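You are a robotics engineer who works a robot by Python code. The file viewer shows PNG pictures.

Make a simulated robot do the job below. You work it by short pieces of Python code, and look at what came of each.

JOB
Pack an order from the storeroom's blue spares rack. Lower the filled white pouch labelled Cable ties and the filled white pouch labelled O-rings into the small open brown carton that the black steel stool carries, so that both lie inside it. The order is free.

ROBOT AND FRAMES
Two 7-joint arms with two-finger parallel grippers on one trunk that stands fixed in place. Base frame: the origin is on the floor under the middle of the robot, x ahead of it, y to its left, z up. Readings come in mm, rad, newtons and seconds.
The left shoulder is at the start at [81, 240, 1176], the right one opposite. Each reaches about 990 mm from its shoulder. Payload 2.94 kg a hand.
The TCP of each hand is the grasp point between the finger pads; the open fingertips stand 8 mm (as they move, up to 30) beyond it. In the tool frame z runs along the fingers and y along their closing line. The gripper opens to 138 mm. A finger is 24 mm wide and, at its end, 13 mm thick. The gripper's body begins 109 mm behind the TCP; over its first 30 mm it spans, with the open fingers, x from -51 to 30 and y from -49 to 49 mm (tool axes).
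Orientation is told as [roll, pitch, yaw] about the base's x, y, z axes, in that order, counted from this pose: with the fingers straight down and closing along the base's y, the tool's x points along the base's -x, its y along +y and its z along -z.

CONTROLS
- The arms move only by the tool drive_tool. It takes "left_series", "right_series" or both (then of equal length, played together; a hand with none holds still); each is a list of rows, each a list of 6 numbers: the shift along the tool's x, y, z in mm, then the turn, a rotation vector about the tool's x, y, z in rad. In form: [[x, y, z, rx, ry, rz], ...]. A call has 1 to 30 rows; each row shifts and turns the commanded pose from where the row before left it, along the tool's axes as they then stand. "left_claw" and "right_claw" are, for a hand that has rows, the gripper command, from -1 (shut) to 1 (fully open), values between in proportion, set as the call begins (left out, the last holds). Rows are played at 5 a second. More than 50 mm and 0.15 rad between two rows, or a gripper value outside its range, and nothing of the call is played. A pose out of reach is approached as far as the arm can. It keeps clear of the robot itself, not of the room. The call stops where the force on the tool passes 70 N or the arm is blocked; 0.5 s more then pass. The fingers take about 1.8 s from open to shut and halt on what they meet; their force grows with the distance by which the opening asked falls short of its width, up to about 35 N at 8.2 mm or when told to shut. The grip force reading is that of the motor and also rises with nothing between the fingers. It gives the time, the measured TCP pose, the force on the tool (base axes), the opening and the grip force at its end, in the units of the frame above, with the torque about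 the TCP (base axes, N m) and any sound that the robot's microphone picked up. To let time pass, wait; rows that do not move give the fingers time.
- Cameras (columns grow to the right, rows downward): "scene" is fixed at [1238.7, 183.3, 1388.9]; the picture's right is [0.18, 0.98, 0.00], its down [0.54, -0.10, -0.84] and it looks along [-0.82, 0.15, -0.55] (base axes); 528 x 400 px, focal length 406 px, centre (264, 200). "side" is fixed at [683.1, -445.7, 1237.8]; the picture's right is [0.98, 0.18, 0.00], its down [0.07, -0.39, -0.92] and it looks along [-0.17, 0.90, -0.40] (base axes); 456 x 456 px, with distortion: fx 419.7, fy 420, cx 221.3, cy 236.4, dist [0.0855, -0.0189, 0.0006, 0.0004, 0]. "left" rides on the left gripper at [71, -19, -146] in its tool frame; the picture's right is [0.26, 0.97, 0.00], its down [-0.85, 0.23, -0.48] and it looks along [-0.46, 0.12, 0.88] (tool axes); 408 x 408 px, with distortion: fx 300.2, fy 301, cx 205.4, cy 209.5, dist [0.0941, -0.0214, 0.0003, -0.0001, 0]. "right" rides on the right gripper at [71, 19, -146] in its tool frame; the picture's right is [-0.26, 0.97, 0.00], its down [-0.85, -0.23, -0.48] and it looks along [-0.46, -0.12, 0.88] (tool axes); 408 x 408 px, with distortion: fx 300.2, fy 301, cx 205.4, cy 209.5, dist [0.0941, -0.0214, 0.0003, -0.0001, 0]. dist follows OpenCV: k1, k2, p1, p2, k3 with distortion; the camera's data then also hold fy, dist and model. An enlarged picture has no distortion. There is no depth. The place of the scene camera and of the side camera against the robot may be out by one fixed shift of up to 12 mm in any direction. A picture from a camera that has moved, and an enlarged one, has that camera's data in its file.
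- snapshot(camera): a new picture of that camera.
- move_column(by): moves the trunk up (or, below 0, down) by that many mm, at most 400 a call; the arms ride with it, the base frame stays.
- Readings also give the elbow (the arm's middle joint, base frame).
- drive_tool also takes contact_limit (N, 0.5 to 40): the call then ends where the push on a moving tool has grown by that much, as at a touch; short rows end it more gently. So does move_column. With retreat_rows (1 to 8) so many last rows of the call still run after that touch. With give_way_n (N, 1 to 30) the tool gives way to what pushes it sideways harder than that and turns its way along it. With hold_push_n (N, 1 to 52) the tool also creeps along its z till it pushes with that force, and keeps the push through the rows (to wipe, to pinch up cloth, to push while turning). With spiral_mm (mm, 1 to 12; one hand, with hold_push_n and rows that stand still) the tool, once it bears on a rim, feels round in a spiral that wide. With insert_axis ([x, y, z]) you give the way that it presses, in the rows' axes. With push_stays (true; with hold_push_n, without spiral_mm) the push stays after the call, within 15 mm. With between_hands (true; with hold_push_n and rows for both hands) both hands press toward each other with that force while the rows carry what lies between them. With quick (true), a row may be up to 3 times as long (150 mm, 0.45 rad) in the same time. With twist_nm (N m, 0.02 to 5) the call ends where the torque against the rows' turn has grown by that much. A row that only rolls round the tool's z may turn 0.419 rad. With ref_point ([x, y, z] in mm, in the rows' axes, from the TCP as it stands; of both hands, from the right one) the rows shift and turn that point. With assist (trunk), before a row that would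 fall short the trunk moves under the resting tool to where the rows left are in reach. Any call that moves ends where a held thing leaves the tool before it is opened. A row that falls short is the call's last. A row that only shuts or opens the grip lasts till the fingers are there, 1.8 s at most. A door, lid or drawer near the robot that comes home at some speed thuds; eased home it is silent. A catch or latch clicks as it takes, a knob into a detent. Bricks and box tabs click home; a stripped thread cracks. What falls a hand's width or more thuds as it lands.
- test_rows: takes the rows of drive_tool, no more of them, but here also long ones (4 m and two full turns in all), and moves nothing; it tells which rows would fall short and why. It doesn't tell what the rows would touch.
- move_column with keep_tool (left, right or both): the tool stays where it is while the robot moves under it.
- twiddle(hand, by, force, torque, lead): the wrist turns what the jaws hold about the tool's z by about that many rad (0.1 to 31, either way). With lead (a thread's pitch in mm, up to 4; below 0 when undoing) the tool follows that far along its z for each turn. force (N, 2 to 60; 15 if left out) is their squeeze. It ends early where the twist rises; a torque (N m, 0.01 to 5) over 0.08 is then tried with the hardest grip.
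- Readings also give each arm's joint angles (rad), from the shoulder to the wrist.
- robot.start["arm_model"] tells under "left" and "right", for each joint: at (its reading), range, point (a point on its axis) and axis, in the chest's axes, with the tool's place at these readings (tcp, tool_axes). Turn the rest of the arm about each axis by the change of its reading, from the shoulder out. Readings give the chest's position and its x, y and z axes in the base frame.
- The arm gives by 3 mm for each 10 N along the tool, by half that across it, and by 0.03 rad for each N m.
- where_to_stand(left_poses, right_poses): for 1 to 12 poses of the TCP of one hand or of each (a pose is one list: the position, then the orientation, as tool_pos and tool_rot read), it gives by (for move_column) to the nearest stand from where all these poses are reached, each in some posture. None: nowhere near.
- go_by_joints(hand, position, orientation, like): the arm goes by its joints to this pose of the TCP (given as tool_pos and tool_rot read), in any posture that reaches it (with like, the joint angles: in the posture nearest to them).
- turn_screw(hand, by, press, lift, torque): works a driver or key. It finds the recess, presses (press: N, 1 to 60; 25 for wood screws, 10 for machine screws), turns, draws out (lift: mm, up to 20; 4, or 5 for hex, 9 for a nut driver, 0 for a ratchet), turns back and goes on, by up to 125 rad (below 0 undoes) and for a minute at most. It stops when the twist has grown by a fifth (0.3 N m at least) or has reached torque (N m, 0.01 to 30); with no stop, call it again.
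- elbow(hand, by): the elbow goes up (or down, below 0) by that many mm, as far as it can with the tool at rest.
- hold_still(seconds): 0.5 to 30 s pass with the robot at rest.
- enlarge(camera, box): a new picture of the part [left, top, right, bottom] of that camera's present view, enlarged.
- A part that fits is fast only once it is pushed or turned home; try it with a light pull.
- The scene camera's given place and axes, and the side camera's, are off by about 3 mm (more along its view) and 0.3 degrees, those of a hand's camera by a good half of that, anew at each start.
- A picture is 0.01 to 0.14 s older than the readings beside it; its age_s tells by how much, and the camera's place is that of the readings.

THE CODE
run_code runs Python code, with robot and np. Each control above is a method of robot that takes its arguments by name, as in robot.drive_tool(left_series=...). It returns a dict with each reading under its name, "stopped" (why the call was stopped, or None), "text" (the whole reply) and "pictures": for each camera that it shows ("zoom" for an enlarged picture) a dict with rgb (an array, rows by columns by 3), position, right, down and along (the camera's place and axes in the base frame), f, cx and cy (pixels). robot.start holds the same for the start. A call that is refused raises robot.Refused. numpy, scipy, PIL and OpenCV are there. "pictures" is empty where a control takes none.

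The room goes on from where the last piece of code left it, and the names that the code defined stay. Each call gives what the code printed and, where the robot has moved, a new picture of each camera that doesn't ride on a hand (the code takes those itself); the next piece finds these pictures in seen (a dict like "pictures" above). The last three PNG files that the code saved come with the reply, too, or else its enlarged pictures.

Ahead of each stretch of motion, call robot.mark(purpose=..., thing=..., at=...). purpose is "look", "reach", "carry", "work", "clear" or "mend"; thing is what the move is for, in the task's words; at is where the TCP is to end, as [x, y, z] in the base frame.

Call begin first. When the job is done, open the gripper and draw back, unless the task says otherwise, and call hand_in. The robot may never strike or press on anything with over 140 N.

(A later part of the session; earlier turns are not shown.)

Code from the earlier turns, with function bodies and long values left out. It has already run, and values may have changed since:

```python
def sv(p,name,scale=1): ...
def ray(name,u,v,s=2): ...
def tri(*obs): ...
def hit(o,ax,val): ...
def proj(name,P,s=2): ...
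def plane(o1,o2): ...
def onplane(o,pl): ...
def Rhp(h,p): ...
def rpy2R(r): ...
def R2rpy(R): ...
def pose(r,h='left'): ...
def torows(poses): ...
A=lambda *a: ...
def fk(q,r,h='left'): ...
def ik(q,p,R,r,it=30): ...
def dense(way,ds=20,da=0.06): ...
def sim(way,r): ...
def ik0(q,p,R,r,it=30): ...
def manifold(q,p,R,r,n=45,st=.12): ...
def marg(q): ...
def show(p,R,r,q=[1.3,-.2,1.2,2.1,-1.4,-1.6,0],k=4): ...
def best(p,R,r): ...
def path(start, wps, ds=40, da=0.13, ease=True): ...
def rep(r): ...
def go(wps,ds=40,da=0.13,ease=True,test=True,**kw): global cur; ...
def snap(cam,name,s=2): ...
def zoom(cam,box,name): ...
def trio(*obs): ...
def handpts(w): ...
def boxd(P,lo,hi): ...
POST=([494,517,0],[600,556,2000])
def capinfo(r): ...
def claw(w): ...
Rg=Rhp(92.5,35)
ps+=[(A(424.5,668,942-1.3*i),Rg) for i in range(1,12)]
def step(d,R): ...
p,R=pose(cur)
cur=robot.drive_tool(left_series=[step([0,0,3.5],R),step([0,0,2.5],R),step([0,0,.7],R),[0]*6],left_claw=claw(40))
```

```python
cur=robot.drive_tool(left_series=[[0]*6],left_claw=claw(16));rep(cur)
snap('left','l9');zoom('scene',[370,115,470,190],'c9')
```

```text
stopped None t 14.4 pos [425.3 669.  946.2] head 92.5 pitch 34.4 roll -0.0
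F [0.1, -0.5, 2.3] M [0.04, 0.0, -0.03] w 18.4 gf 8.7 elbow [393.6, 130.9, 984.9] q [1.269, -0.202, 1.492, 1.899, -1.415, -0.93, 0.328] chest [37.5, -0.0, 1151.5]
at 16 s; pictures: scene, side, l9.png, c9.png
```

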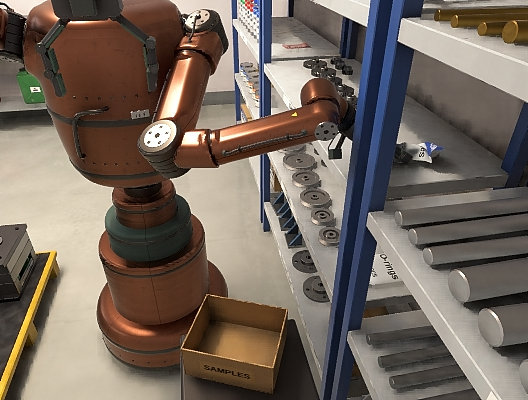

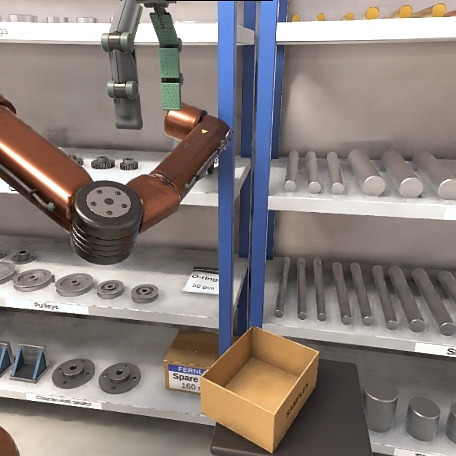

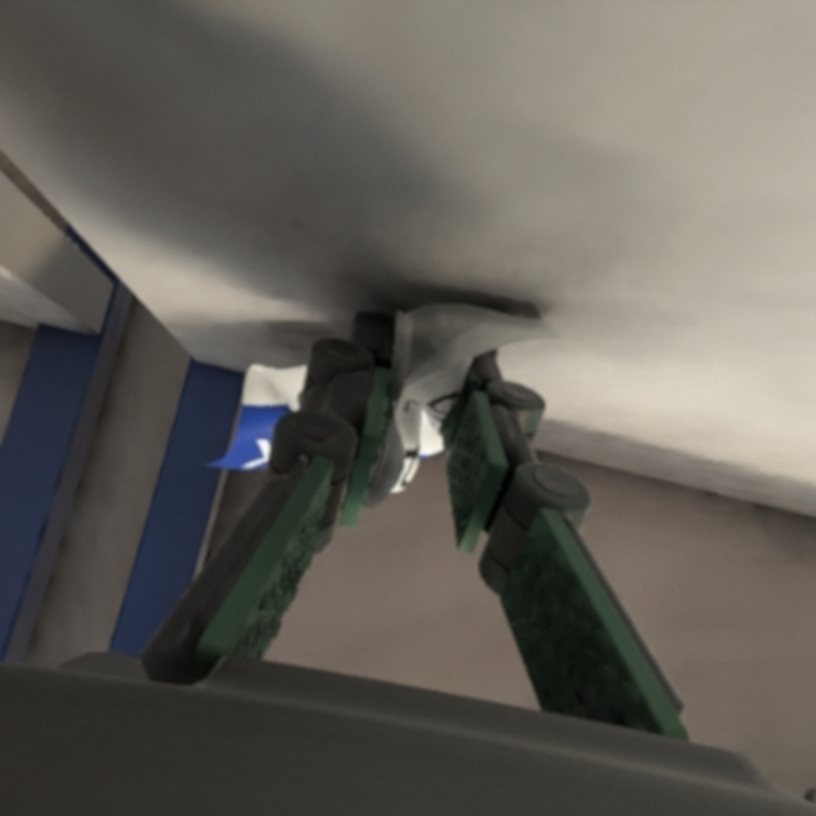

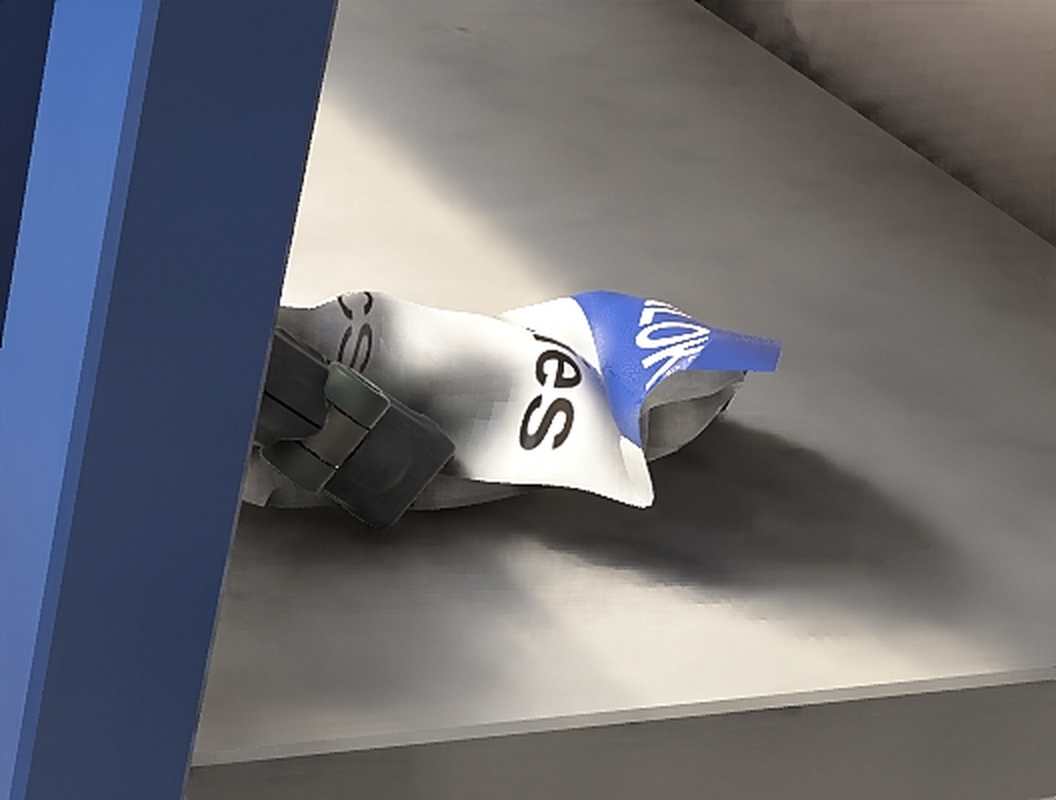

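```python
robot.mark(purpose='carry',thing='pouch labelled Cable ties',at=[622,200,610])
go([(A(420,660,968),Rhp(91,35)),(A(398,580,985),Rhp(84,34))],ds=22,left_claw=claw(13))
snap('left','l9');zoom('scene',[300,80,450,190],'c9')
```

```text
7 rows; every row is in reach
stopped None t 18.4 pos [396.6 578.8 984.6] head 84.0 pitch 34.4 roll -0.5
F [0.3, 0.8, -0.3] M [0.0, 0.01, -0.03] w 13.1 gf 3.6 elbow [340.5, 74.8, 946.2] q [1.105, -0.391, 1.143, 2.218, -1.295, -1.183, 0.133] chest [37.4, -0.2, 1151.7]
at 20 s; pictures: scene, side, l9.png, c9.png
```

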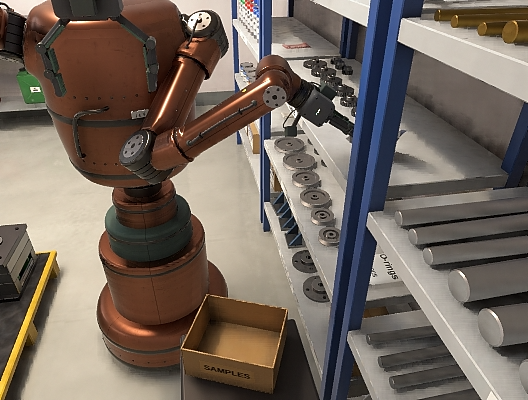

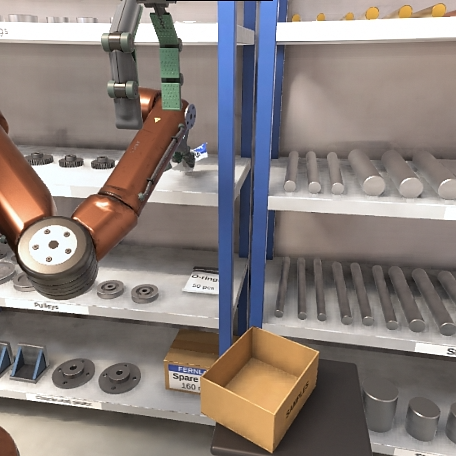

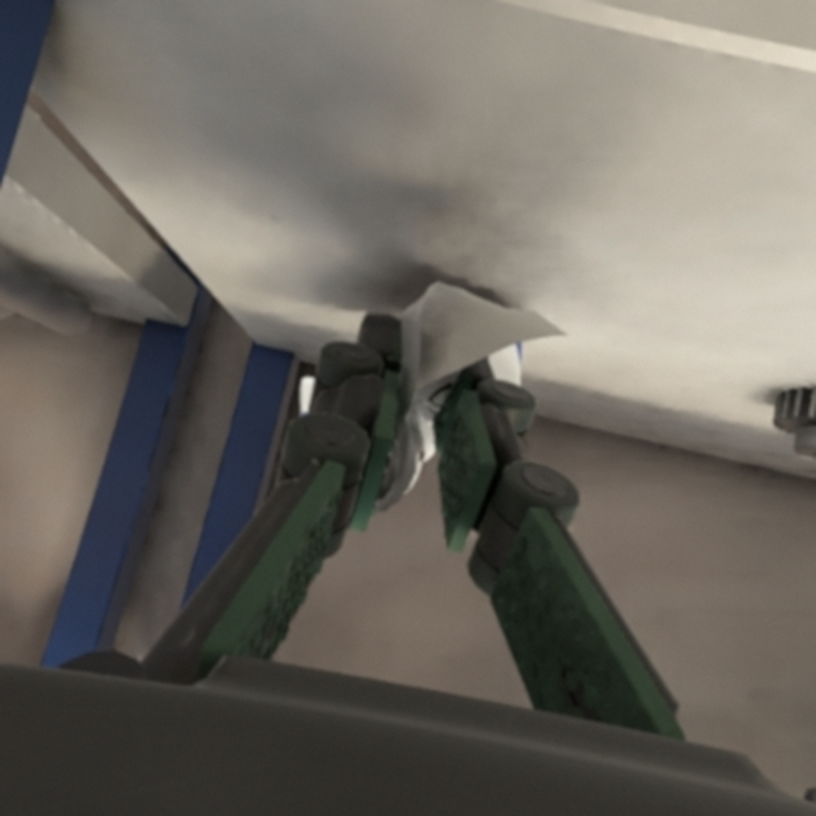

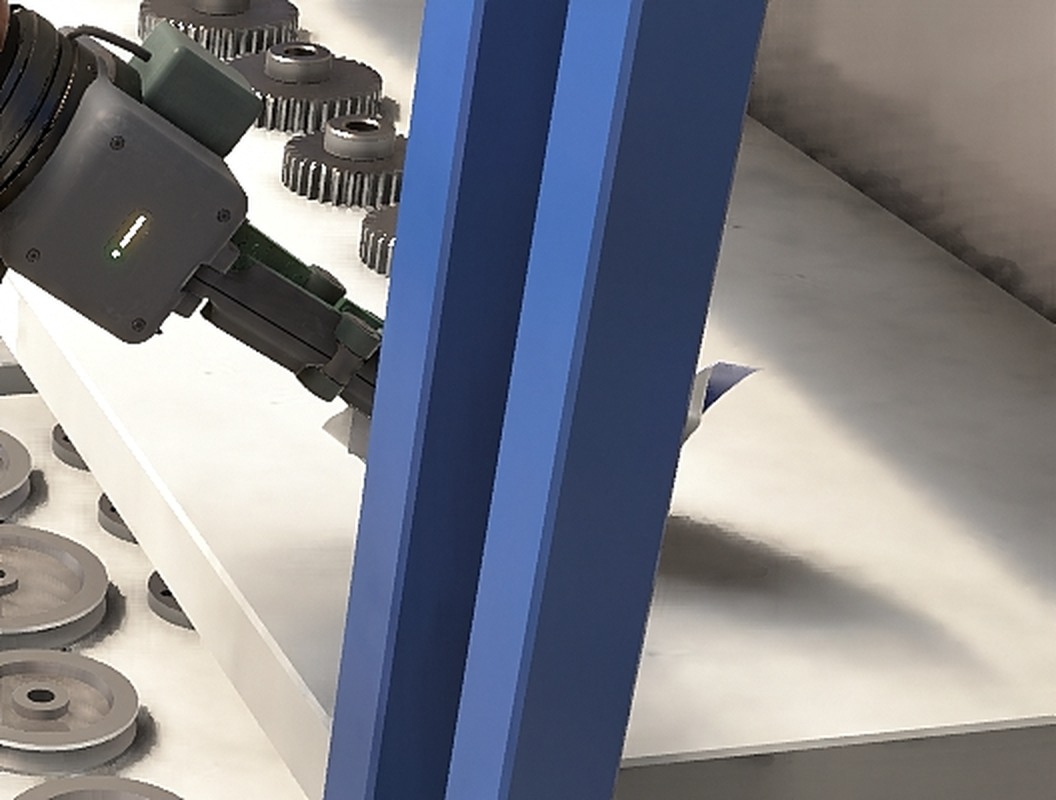

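```python
cur=robot.drive_tool(left_series=[[0]*6],left_claw=claw(6));rep(cur)
snap('left','l9');zoom('side',[150,110,230,190],'s9')
wps=[(A(392,470,985),Rhp(78,32)),(A(398,375,970),Rhp(74,31)),(A(490,315,890),Rhp(70,35)),(A(580,235,790),Rhp(67,45)),(A(615,190,735),Rhp(67,56))]
rows=torows(path(pose(cur),wps,ds=32));print(len(rows),robot.test_rows(left_series=rows)['text'])
```

```text
stopped None t 23.3 pos [396.1 580.3 984.6] head 84.0 pitch 34.6 roll -0.4
F [-1.1, 0.7, -0.4] M [-0.02, -0.04, -0.02] w 10.3 gf 19.1 elbow [337.8, 77.3, 946.7] q [1.107, -0.386, 1.145, 2.218, -1.29, -1.187, 0.127] chest [37.4, 0.1, 1151.7]
21 every row is in reach
at 25 s; pictures: scene, side, l9.png, s9.png
```

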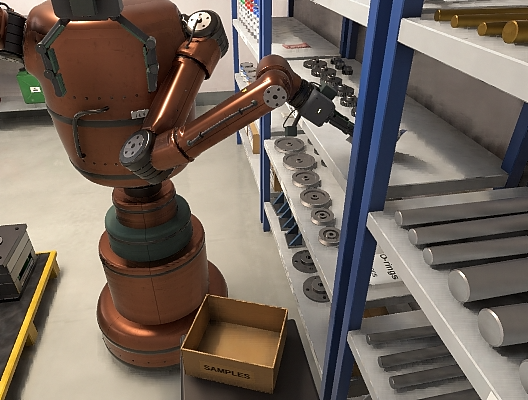

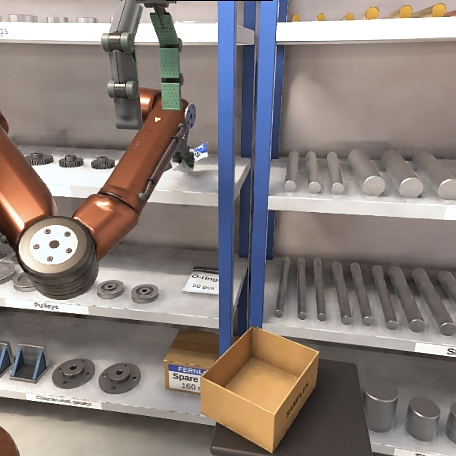

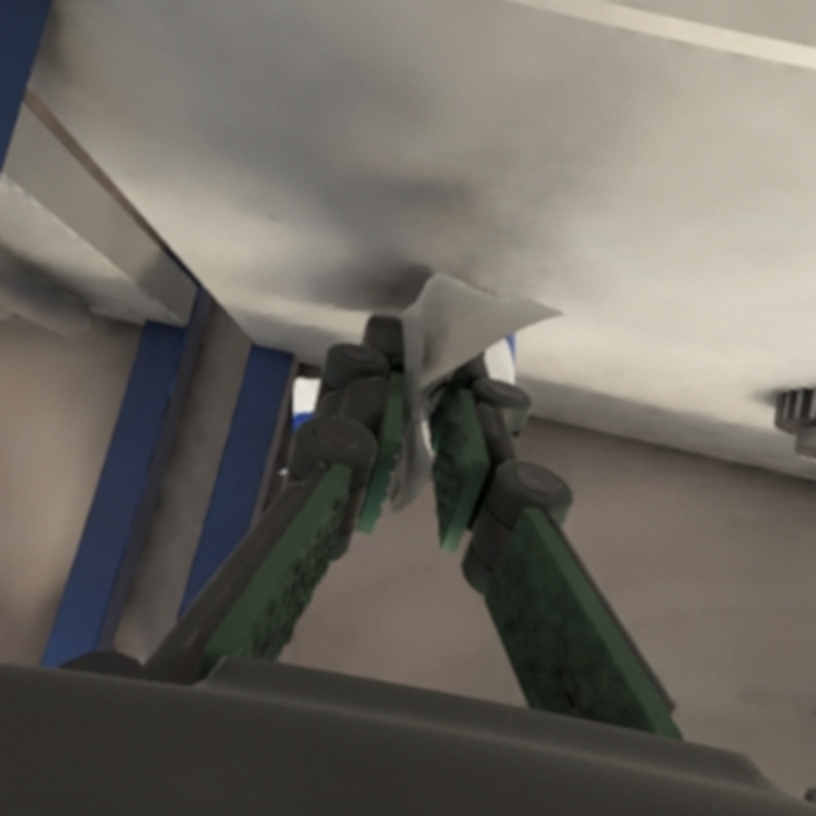

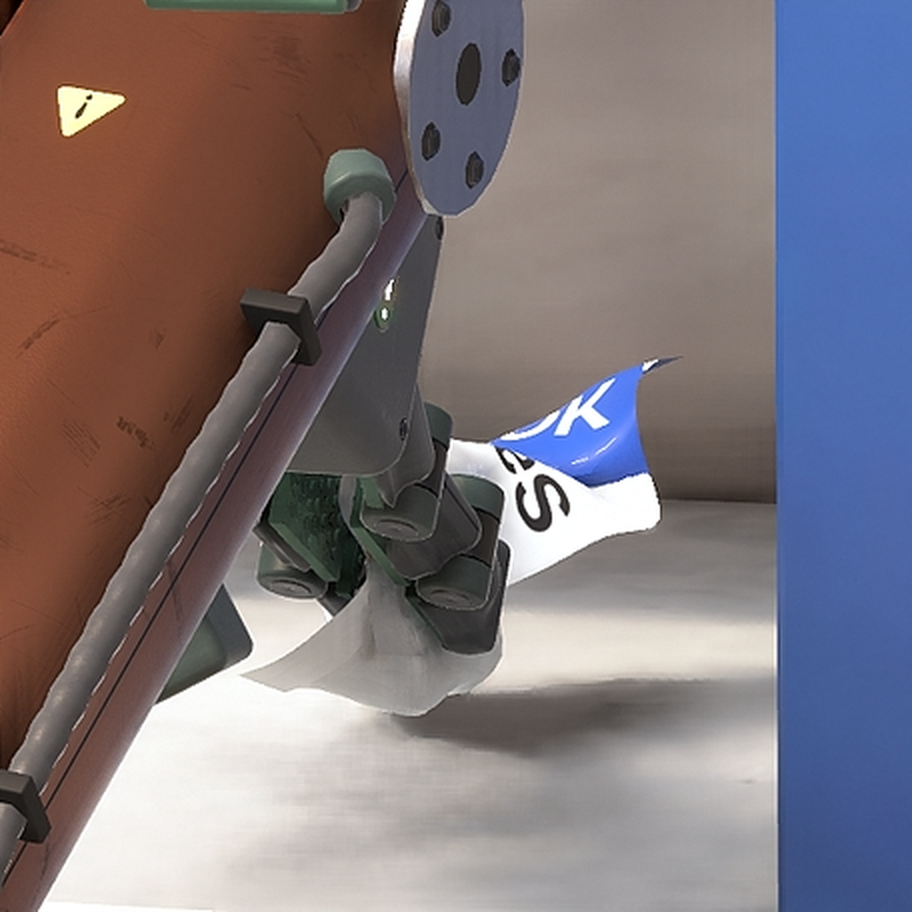

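```python
go(wps,ds=32,test=False)
snap('left','l9');zoom('side',[170,250,370,450],'s9');zoom('scene',[140,220,340,400],'c9')
```

```text
stopped None t 33.6 pos [614.9 189.  733.5] head 67.0 pitch 55.7 roll 0.4
F [0.3, 1.2, 0.4] M [0.03, 0.01, 0.05] w 9.4 gf 15.1 elbow [237.9, 143.0, 833.2] q [0.578, -0.204, -0.216, 1.412, -0.688, -1.848, 1.408] chest [37.7, -0.0, 1151.4]
at 36 s; pictures: scene, side, l9.png, s9.png, c9.png
```

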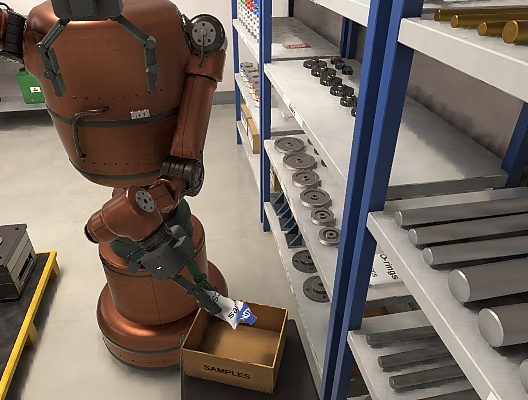

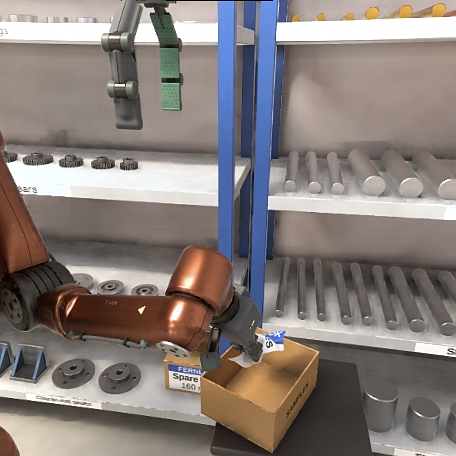

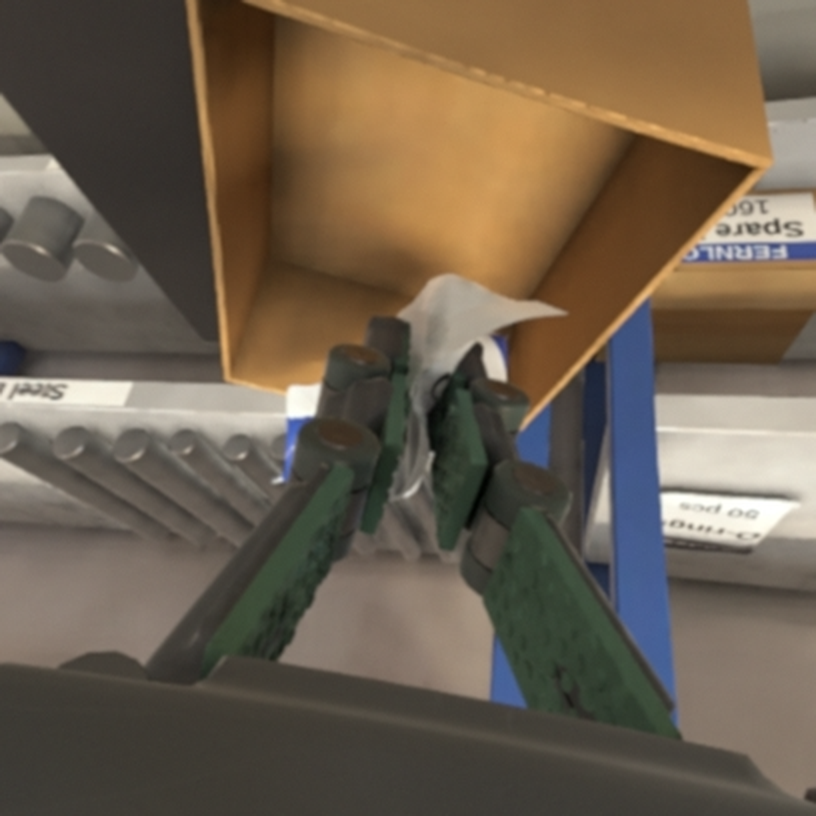

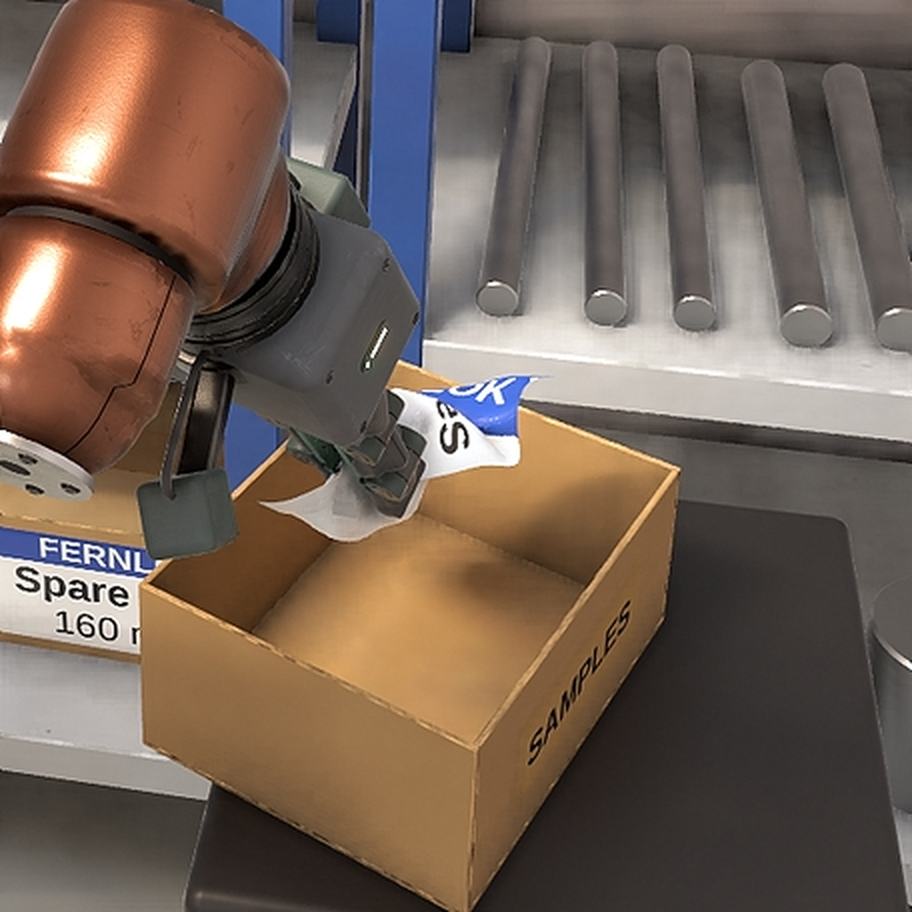

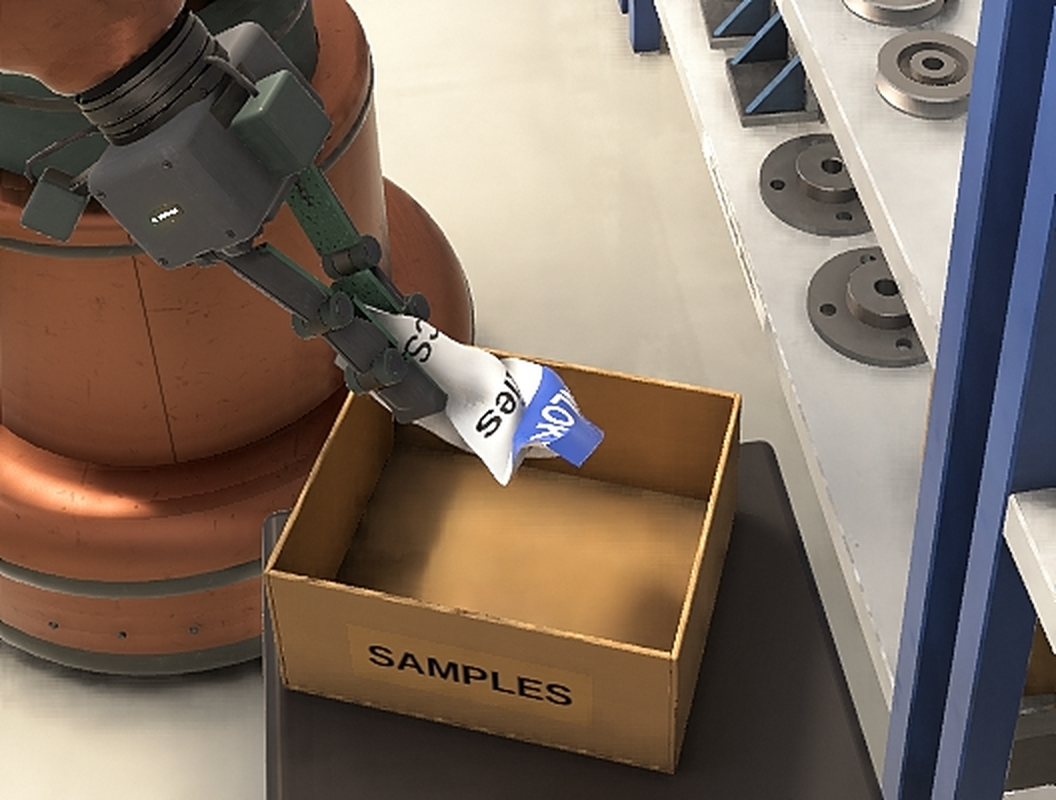

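```python
c1=trio(('c3',278,103),('s3',66,430),('l9',772,163));c3=trio(('c3',712,590),('s3',811,271),('l2',480,673),('l9',225,381));c2=trio(('c3',810,199),('s3',396,110),('l2',661,455));c4=trio(('c3',105,463),('s3',529,659))
print(c1,c2,c3,c4,sep='\n')
CC=(c1[0]+c2[0]+c3[0]+c4[0])/4;U=(c2[0]+c3[0]-c1[0]-c4[0]);U[2]=0;U/=np.linalg.norm(U);V=A(-U[1],U[0],0)
print(CC,np.degrees(np.arctan2(U[1],U[0])))
def uv(P): return A((P-CC)@U,(P-CC)@V,P[2])
def cart(u,v,z): 
    P=CC+u*U+v*V;P[2]=z;return P
print('tcp',uv(pose(cur)[0]))
print('hand cam corners',uv(hit(('l9',772,163),2,658)),uv(hit(('l9',225,381),2,658)),uv(hit(('l9',190,20),2,658)),uv(hit(('l9',280,3),2,658)))
for o in [(('c9',580,466),('s9',552,377)),(('c9',505,486),('s9',518,463)),(('l9',567,313),('s9',258,503)),(('l9',445,275),('s9',350,541))]:
    x,e=trio(*o);print(uv(x),e)
```

```text
(array([525. , 181.4, 658.6]), array([1.1, 1.4, 1.6]))
(array([605.8, 363.4, 659.1]), array([1.3, 1.5, 1.1]))
(array([750.9, 299.6, 658.8]), array([2. , 2. , 0.9, 1.4]))
(array([672.3, 117.2, 660. ]), array([0.5, 0.5]))
[638.5 240.4 659.1] 66.38069391130959
tcp [-56.6   1.  733.5]
hand cam corners [-100.3   81.9  658. ] [100.4 -78.1 658. ] [-88.8 -77.6 658. ] [-100.6  -54.9  658. ]
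[ 44.4 -38.8 726.9] [1.2 1.2]
[  8.7 -41.4 705.9] [0.8 0.8]
[-73.6  36.6 704.8] [0.7 0.7]
[-53.    4.7 685.2] [1.2 1.2]
at 36 s; pictures: none, as the robot has not moved
```

```python
T=cart(-38,0,621)
robot.mark(purpose='carry',thing='pouch labelled Cable ties',at=T.tolist())
go([(cart(-41,0,680),Rhp(66.4,60)),(T,Rhp(66.4,61))],ds=20)
snap('left','l9');zoom('scene',[160,260,320,400],'c9')
```

```text
8 rows; every row is in reach
stopped None t 38.4 pos [621.7 206.5 620.9] head 66.5 pitch 61.0 roll 0.0
F [0.0, 0.0, 1.3] M [0.06, -0.02, 0.0] w 9.4 gf 15.1 elbow [229.0, 161.0, 822.6] q [0.529, -0.175, -0.152, 1.216, -0.583, -1.599, 1.491] chest [37.4, -0.2, 1151.5]
at 39 s; pictures: scene, side, l9.png, c9.png
```

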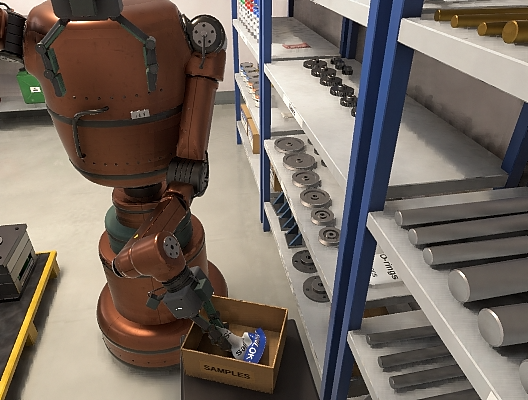

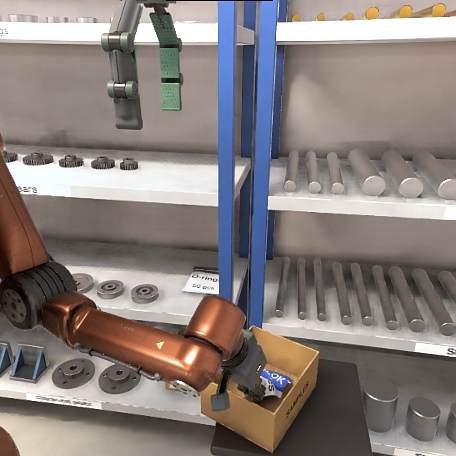

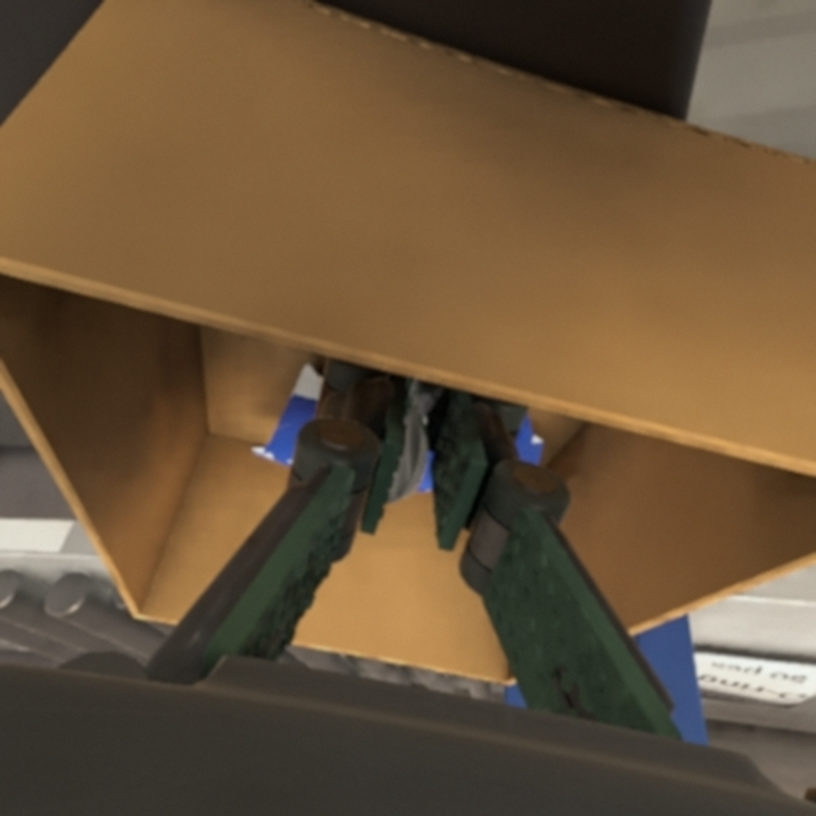

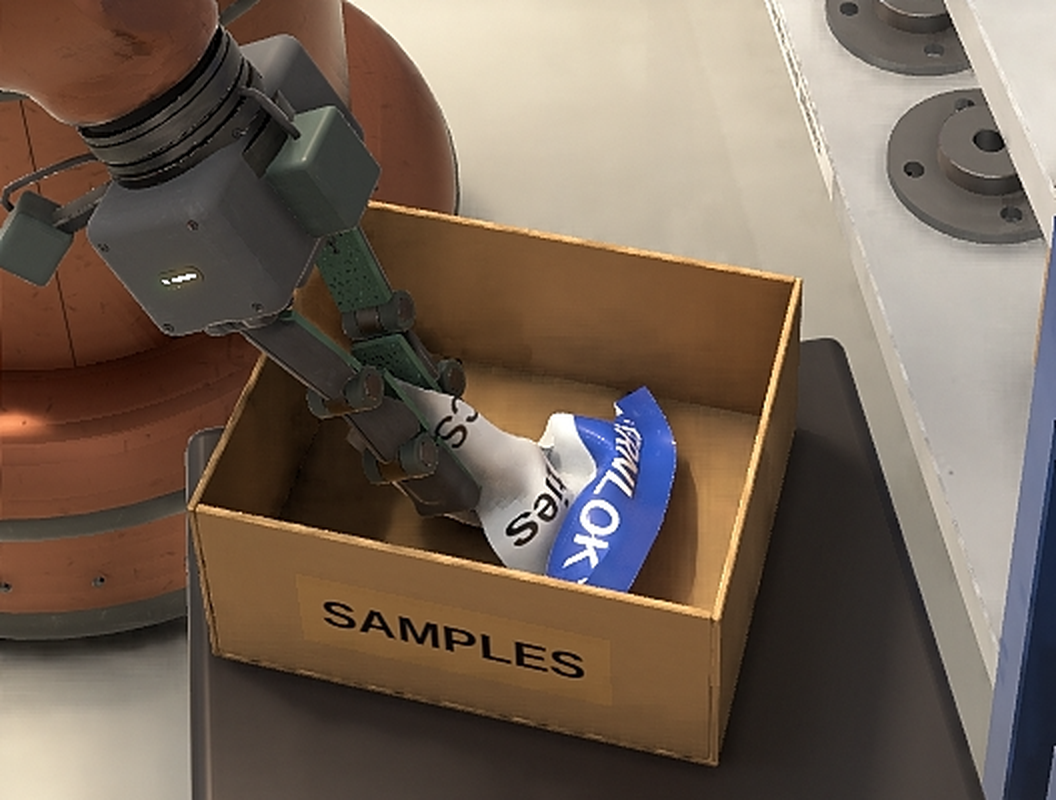

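```python
T=cart(-38,0,645)
robot.mark(purpose='clear',thing='pouch labelled Cable ties',at=T.tolist())
p,R=pose(cur)
rows=[[0]*6]*5+[step([0,0,d],R) for d in (3,6,8,7)]
cur=robot.drive_tool(left_series=rows,left_claw=claw(92));rep(cur)
snap('left','l9');zoom('scene',[160,260,320,400],'c9')
```

```text
stopped None t 41.9 pos [621.6 206.7 644.4] head 66.4 pitch 61.2 roll -0.1
F [-0.9, -0.3, 0.5] M [-0.01, -0.02, -0.02] w 92.2 gf 0.0 elbow [233.4, 159.3, 824.3] q [0.538, -0.182, -0.141, 1.276, -0.59, -1.655, 1.45] chest [37.4, -0.1, 1151.5]
at 43 s; pictures: scene, side, l9.png, c9.png
```

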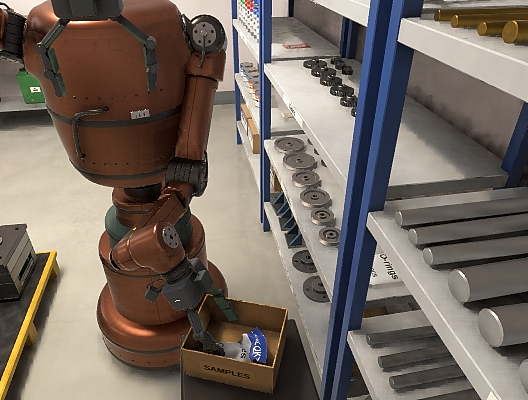

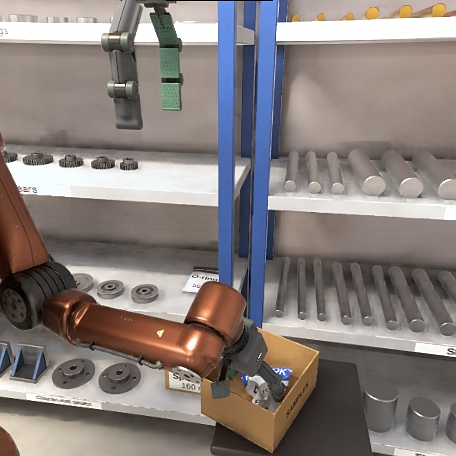

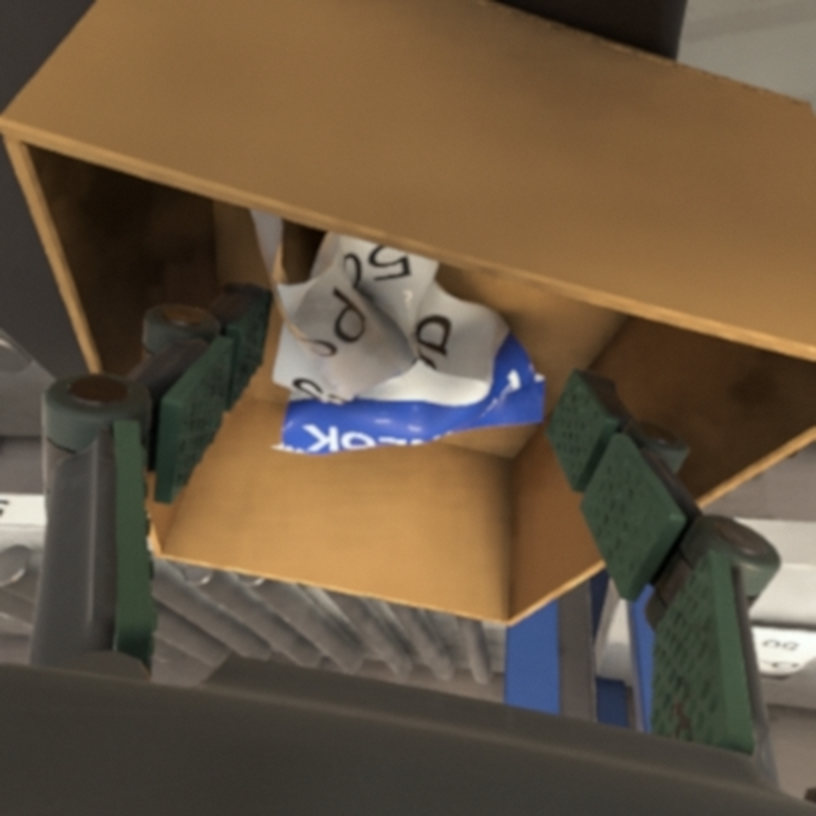

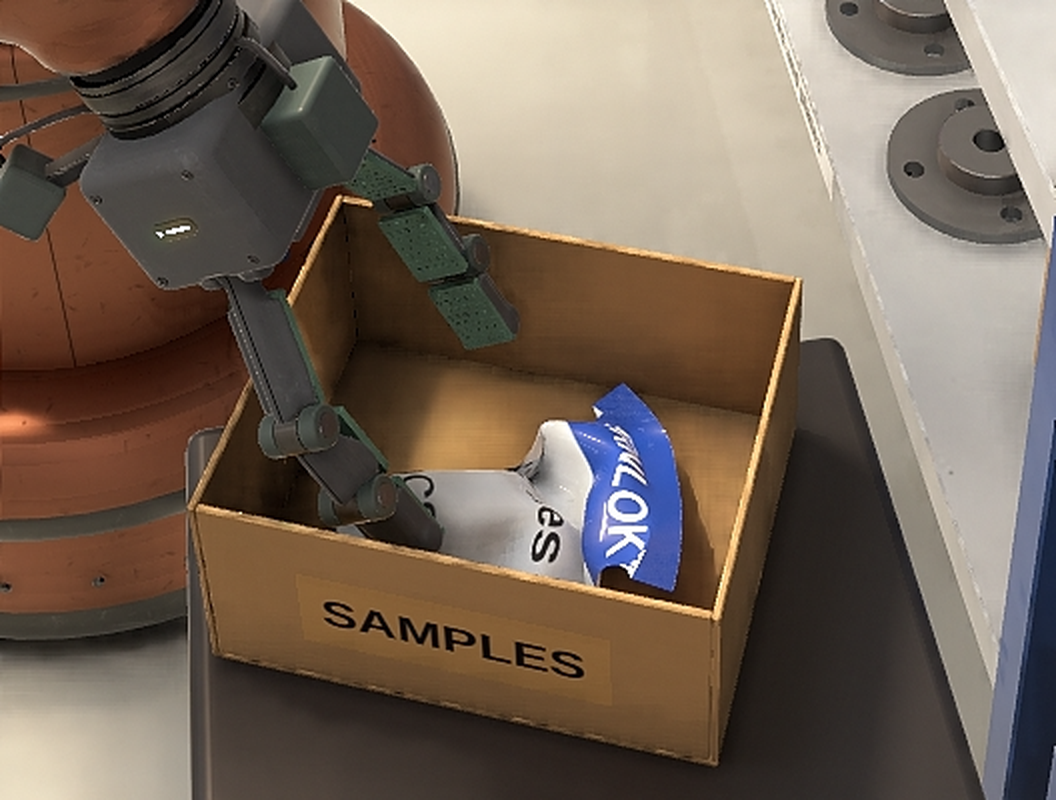

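```python
wps=[(cart(-42,0,712),Rhp(66.4,59)),(A(500,320,725),Rhp(78,46)),(A(405,450,675),Rhp(86,37)),(A(398,590,622),Rhp(88,35))]
ps=path(pose(cur),wps,ds=42)
print(len(ps),robot.test_rows(left_series=torows(ps+[(A(423,668,578),Rhp(90,35))]))['text'])
q=cur['left_joint angles']
for p,R in ps+[(A(423,668,578),Rhp(90,35))]:
    q=ik(q,p,R,cur);_,_,pts,axs=fk(q,cur);H=p+handpts(92)@R.T
    print(p,'uv',uv(p)[:2],'low',round(H[:,2].min()),'post',round(boxd(H,*POST).min()),'elb',pts[3],'cap',pts[5]+106*axs[5],'cam',p+R@A(71,-19,-146))
```

```text
17 every row is in reach
[621.6 206.7 644.4] uv [-37.7   2. ] low 617 post 266 elb [230.9 157.7 824.8] cap [546.7   3.6 818.8] cam [585.9  77.6 738.1]
[621.6 204.8 658.2] uv [-39.4   1.2] low 630 post 268 elb [232.5 155.5 826.2] cap [547.9   0.6 831.9] cam [585.8  75.4 751.4]
[621.7 202.6 686. ] uv [-41.4   0.3] low 658 post 270 elb [236.6 152.  829.3] cap [550.2  -4.2 857.6] cam [585.4  72.3 777.8]
[613.  209.7 716.7] uv [-38.3  11.1] low 689 post 263 elb [233.6 152.2 827.7] cap [543.3  -7.2 876. ] cam [576.9  74.3 800.8]
[583.8 236.5 721.1] uv [-25.5  48.6] low 694 post 237 elb [209.9 162.1 814.1] cap [521.8   8.2 867. ] cam [553.   95.1 797.1]
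[554.8 263.8 723.3] uv [-12.1  86. ] low 696 post 212 elb [186.5 173.2 802.6] cap [501.6  26.3 857.6] cam [529.9 117.8 792.2]
[526.4 291.8 724.5] uv [  2.1 123.3] low 698 post 187 elb [163.3 185.3 793.1] cap [482.3  46.5 847.7] cam [507.5 141.8 786.8]
[499.2 320.9 725. ] uv [ 17.9 159.9] low 699 post 165 elb [140.7 198.8 785.6] cap [464.   68.8 836.9] cam [486.3 167.7 780.5]
[472.1 349.7 720.1] uv [ 33.4 196.2] low 694 post 148 elb [116.  212.8 779.6] cap [444.3  91.9 820.5] cam [464.8 193.8 768.8]
[445.6 377.4 709.3] uv [ 48.2 231.6] low 684 post 119 elb [ 89.5 226.3 775.6] cap [423.  115.  798.5] cam [443.7 219.5 751.5]
[422.4 406.4 695. ] uv [ 65.5 264.5] low 670 post 90 elb [ 65.4 240.2 774. ] cap [403.4 140.6 774.2] cam [425.4 247.1 731.5]
[406.9 439.4 679.3] uv [ 89.5 291.9] low 655 post 61 elb [ 49.  256.2 774. ] cap [390.2 171.3 750.8] cam [413.9 279.3 711.3]
[402.6 476.4 665. ] uv [121.6 310.7] low 640 post 35 elb [ 44.3 274.6 775. ] cap [387.3 207.  732. ] cam [412.1 315.8 694.4]
[400.1 513.6 650.8] uv [154.7 327.9] low 627 post 27 elb [ 42.6 293.  776.8] cap [385.6 243.3 714.5] cam [411.6 352.8 678.3]
[398.6 550.8 636.8] uv [188.3 344.2] low 613 post 28 elb [ 42.8 311.4 779.4] cap [383.9 280.1 698.2] cam [411.4 390.  662.9]
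[398.1 576.9 626.9] uv [212.  355.1] low 603 post 29 elb [ 44.1 324.3 781.8] cap [382.8 306.1 687.7] cam [411.4 416.1 652.6]
[398. 590. 622.] uv [223.9 360.4] low 598 post 29 elb [ 45.1 330.8 783.2] cap [382.2 319.1 682.7] cam [411.4 429.1 647.6]
[423. 668. 578.] uv [305.4 368.8] low 554 post 22 elb [ 92.6 366.4 794.3] cap [406.9 397.4 639.5] cam [442.  507.7 603.6]
at 45 s; pictures: scene, side
```

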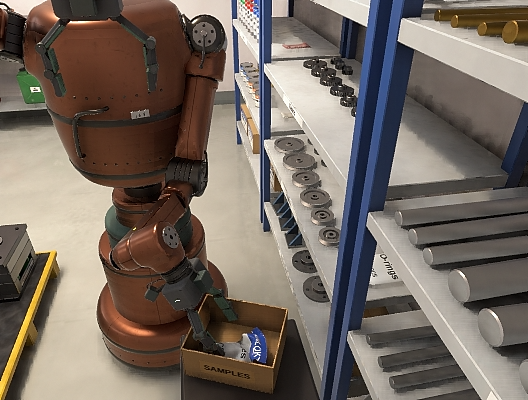

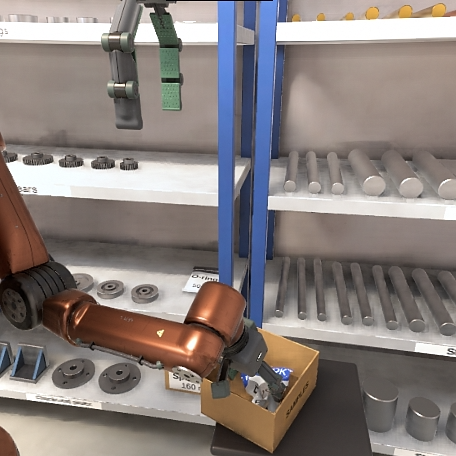

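```python
robot.mark(purpose='reach',thing='pouch labelled O-rings',at=[422,675,578])
wps=[(cart(-42,0,712),Rhp(66.4,59)),(A(500,320,725),Rhp(78,47)),(A(400,450,678),Rhp(86,40)),(A(385,545,642),Rhp(88,38))]
go(wps,ds=42)
snap('left','l10');zoom('left',[60,90,260,290],'l11');zoom('scene',[160,260,320,400],'c9')
```

```text
15 rows; every row is in reach
stopped None t 48.1 pos [384.8 545.5 642.2] head 88.0 pitch 38.2 roll -0.1
F [0.5, 0.4, -0.5] M [0.0, -0.03, -0.01] w 92.2 gf 0.1 elbow [35.1, 289.3, 776.6] q [-0.04, 0.105, 0.035, 1.724, -0.794, -1.525, 1.52] chest [37.4, 0.2, 1151.4]
at 48 s; pictures: scene, side, l10.png, l11.png, c9.png
```

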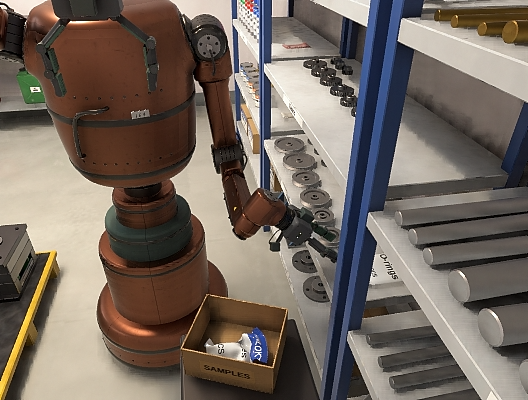

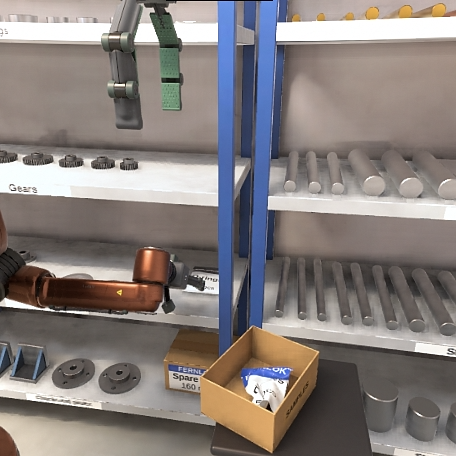

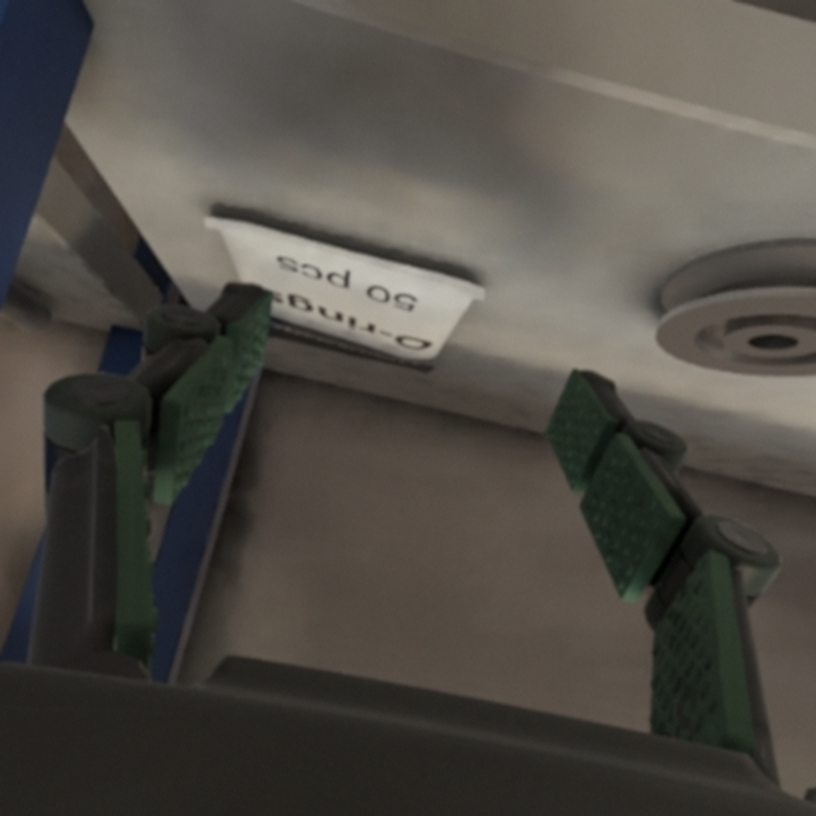

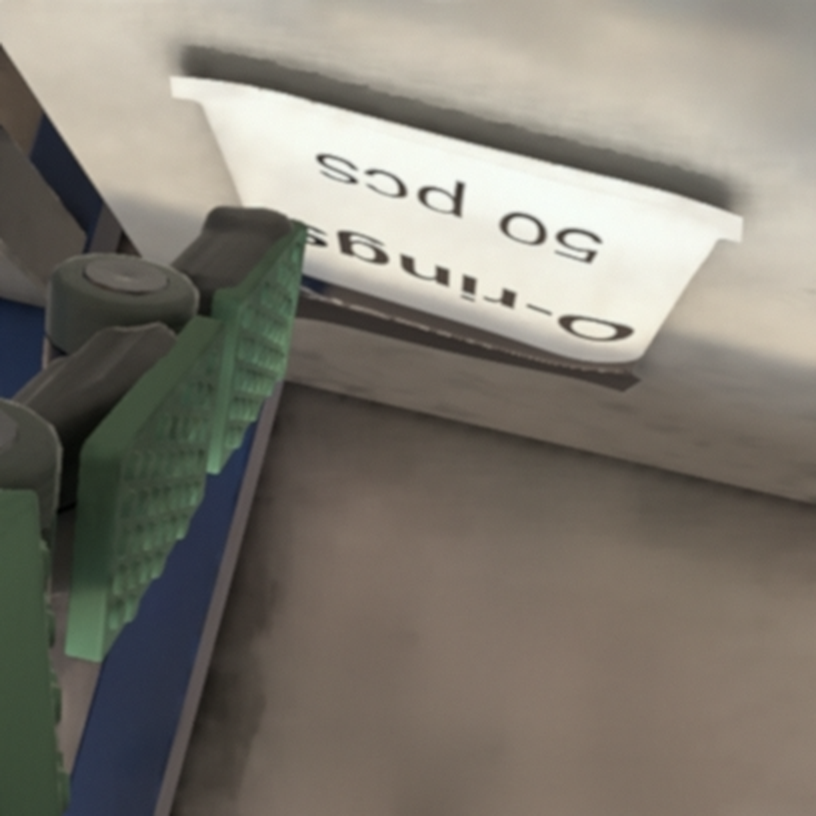

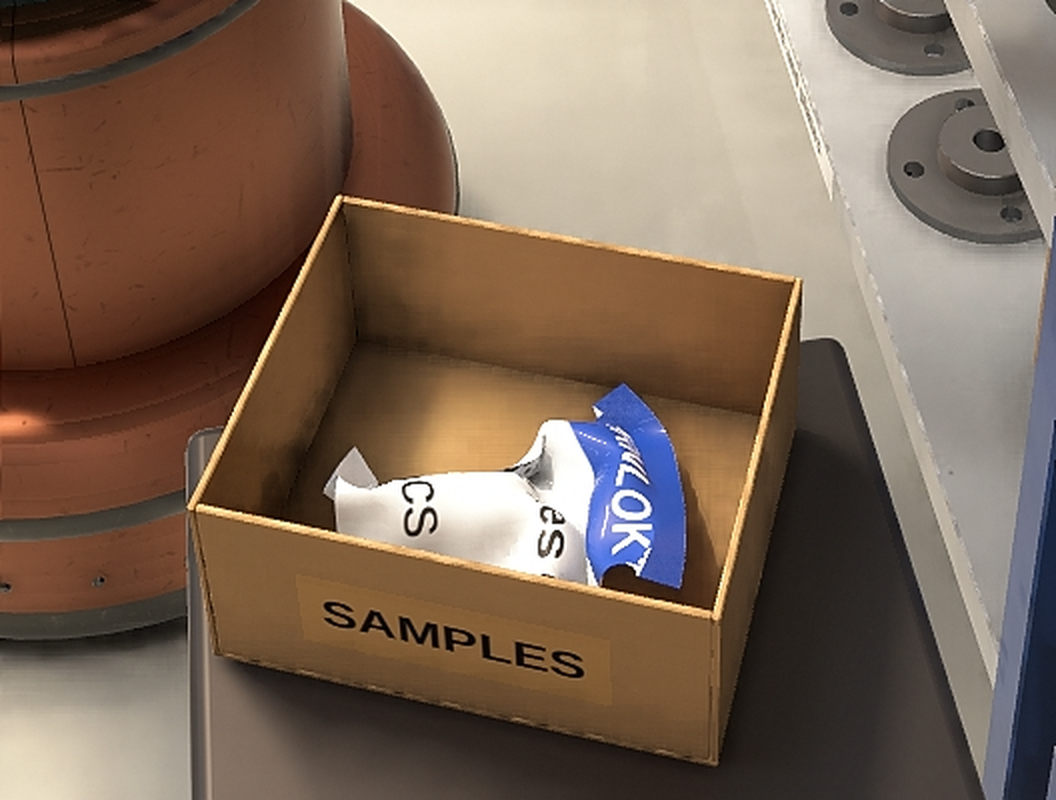

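```python
print('near left',trio(('l11',742,217),('s2',222,512)))
print('near left notch',trio(('l11',741,241),('s2',226,488)))
print('near right notch',trio(('l11',172,96),('c2',488,519)))
print('far left',trio(('l11',623,392),('s2',354,266)))
print('O',trio(('l11',596,328),('s2',356,368),('c2',555,292)))
print('s',trio(('l11',338,169),('s2',533,492),('c2',486,444)))
for o in [(171,76),(172,96),(200,101),(242,205),(742,217),(741,241),(719,240),(680,300),(642,360),(623,392)]: print(o,hit(('l11',)+o,2,567))
print('post',hit(('l10',93,22),2,559.5),'pulley',hit(('l10',657,325),2,578), 'edge',hit(('l10',555,75),2,559.5))
zoom('side',[190,310,335,455],'s9')
capinfo(cur)
```

```text
near left (array([356.3, 644.4, 560.9]), array([0.2, 0.2]))
near left notch (array([352.6, 661.6, 559.2]), array([0.4, 0.4]))
near right notch (array([483.2, 646.2, 565.1]), array([0.9, 0.9]))
far left (array([358.1, 804.8, 563.4]), array([0.4, 0.4]))
O (array([379.6, 717.6, 571.2]), array([1.8, 2.3, 2.1]))
s (array([448.9, 660.8, 566.8]), array([1.6, 1.8, 1.7]))
(171, 76) [480.  633.9 567. ]
(172, 96) [481.8 643.7 567. ]
(200, 101) [475.6 642.6 567. ]
(242, 205) [475.2 700.7 567. ]
(742, 217) [358.4 631.2 567. ]
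(741, 241) [355.5 643.6 567. ]
(719, 240) [359.9 646.1 567. ]
(680, 300) [359.9 690.3 567. ]
(642, 360) [359.6 750.4 567. ]
(623, 392) [359.  792.1 567. ]
post [493.3 548.5 559.5] pulley [294.2 601.2 578. ] edge [371.3 518.2 559.5]
wrist [377.9 343.8 801.2] cap [381.  278.3 717.9]
at 48 s; pictures: s9.png
```

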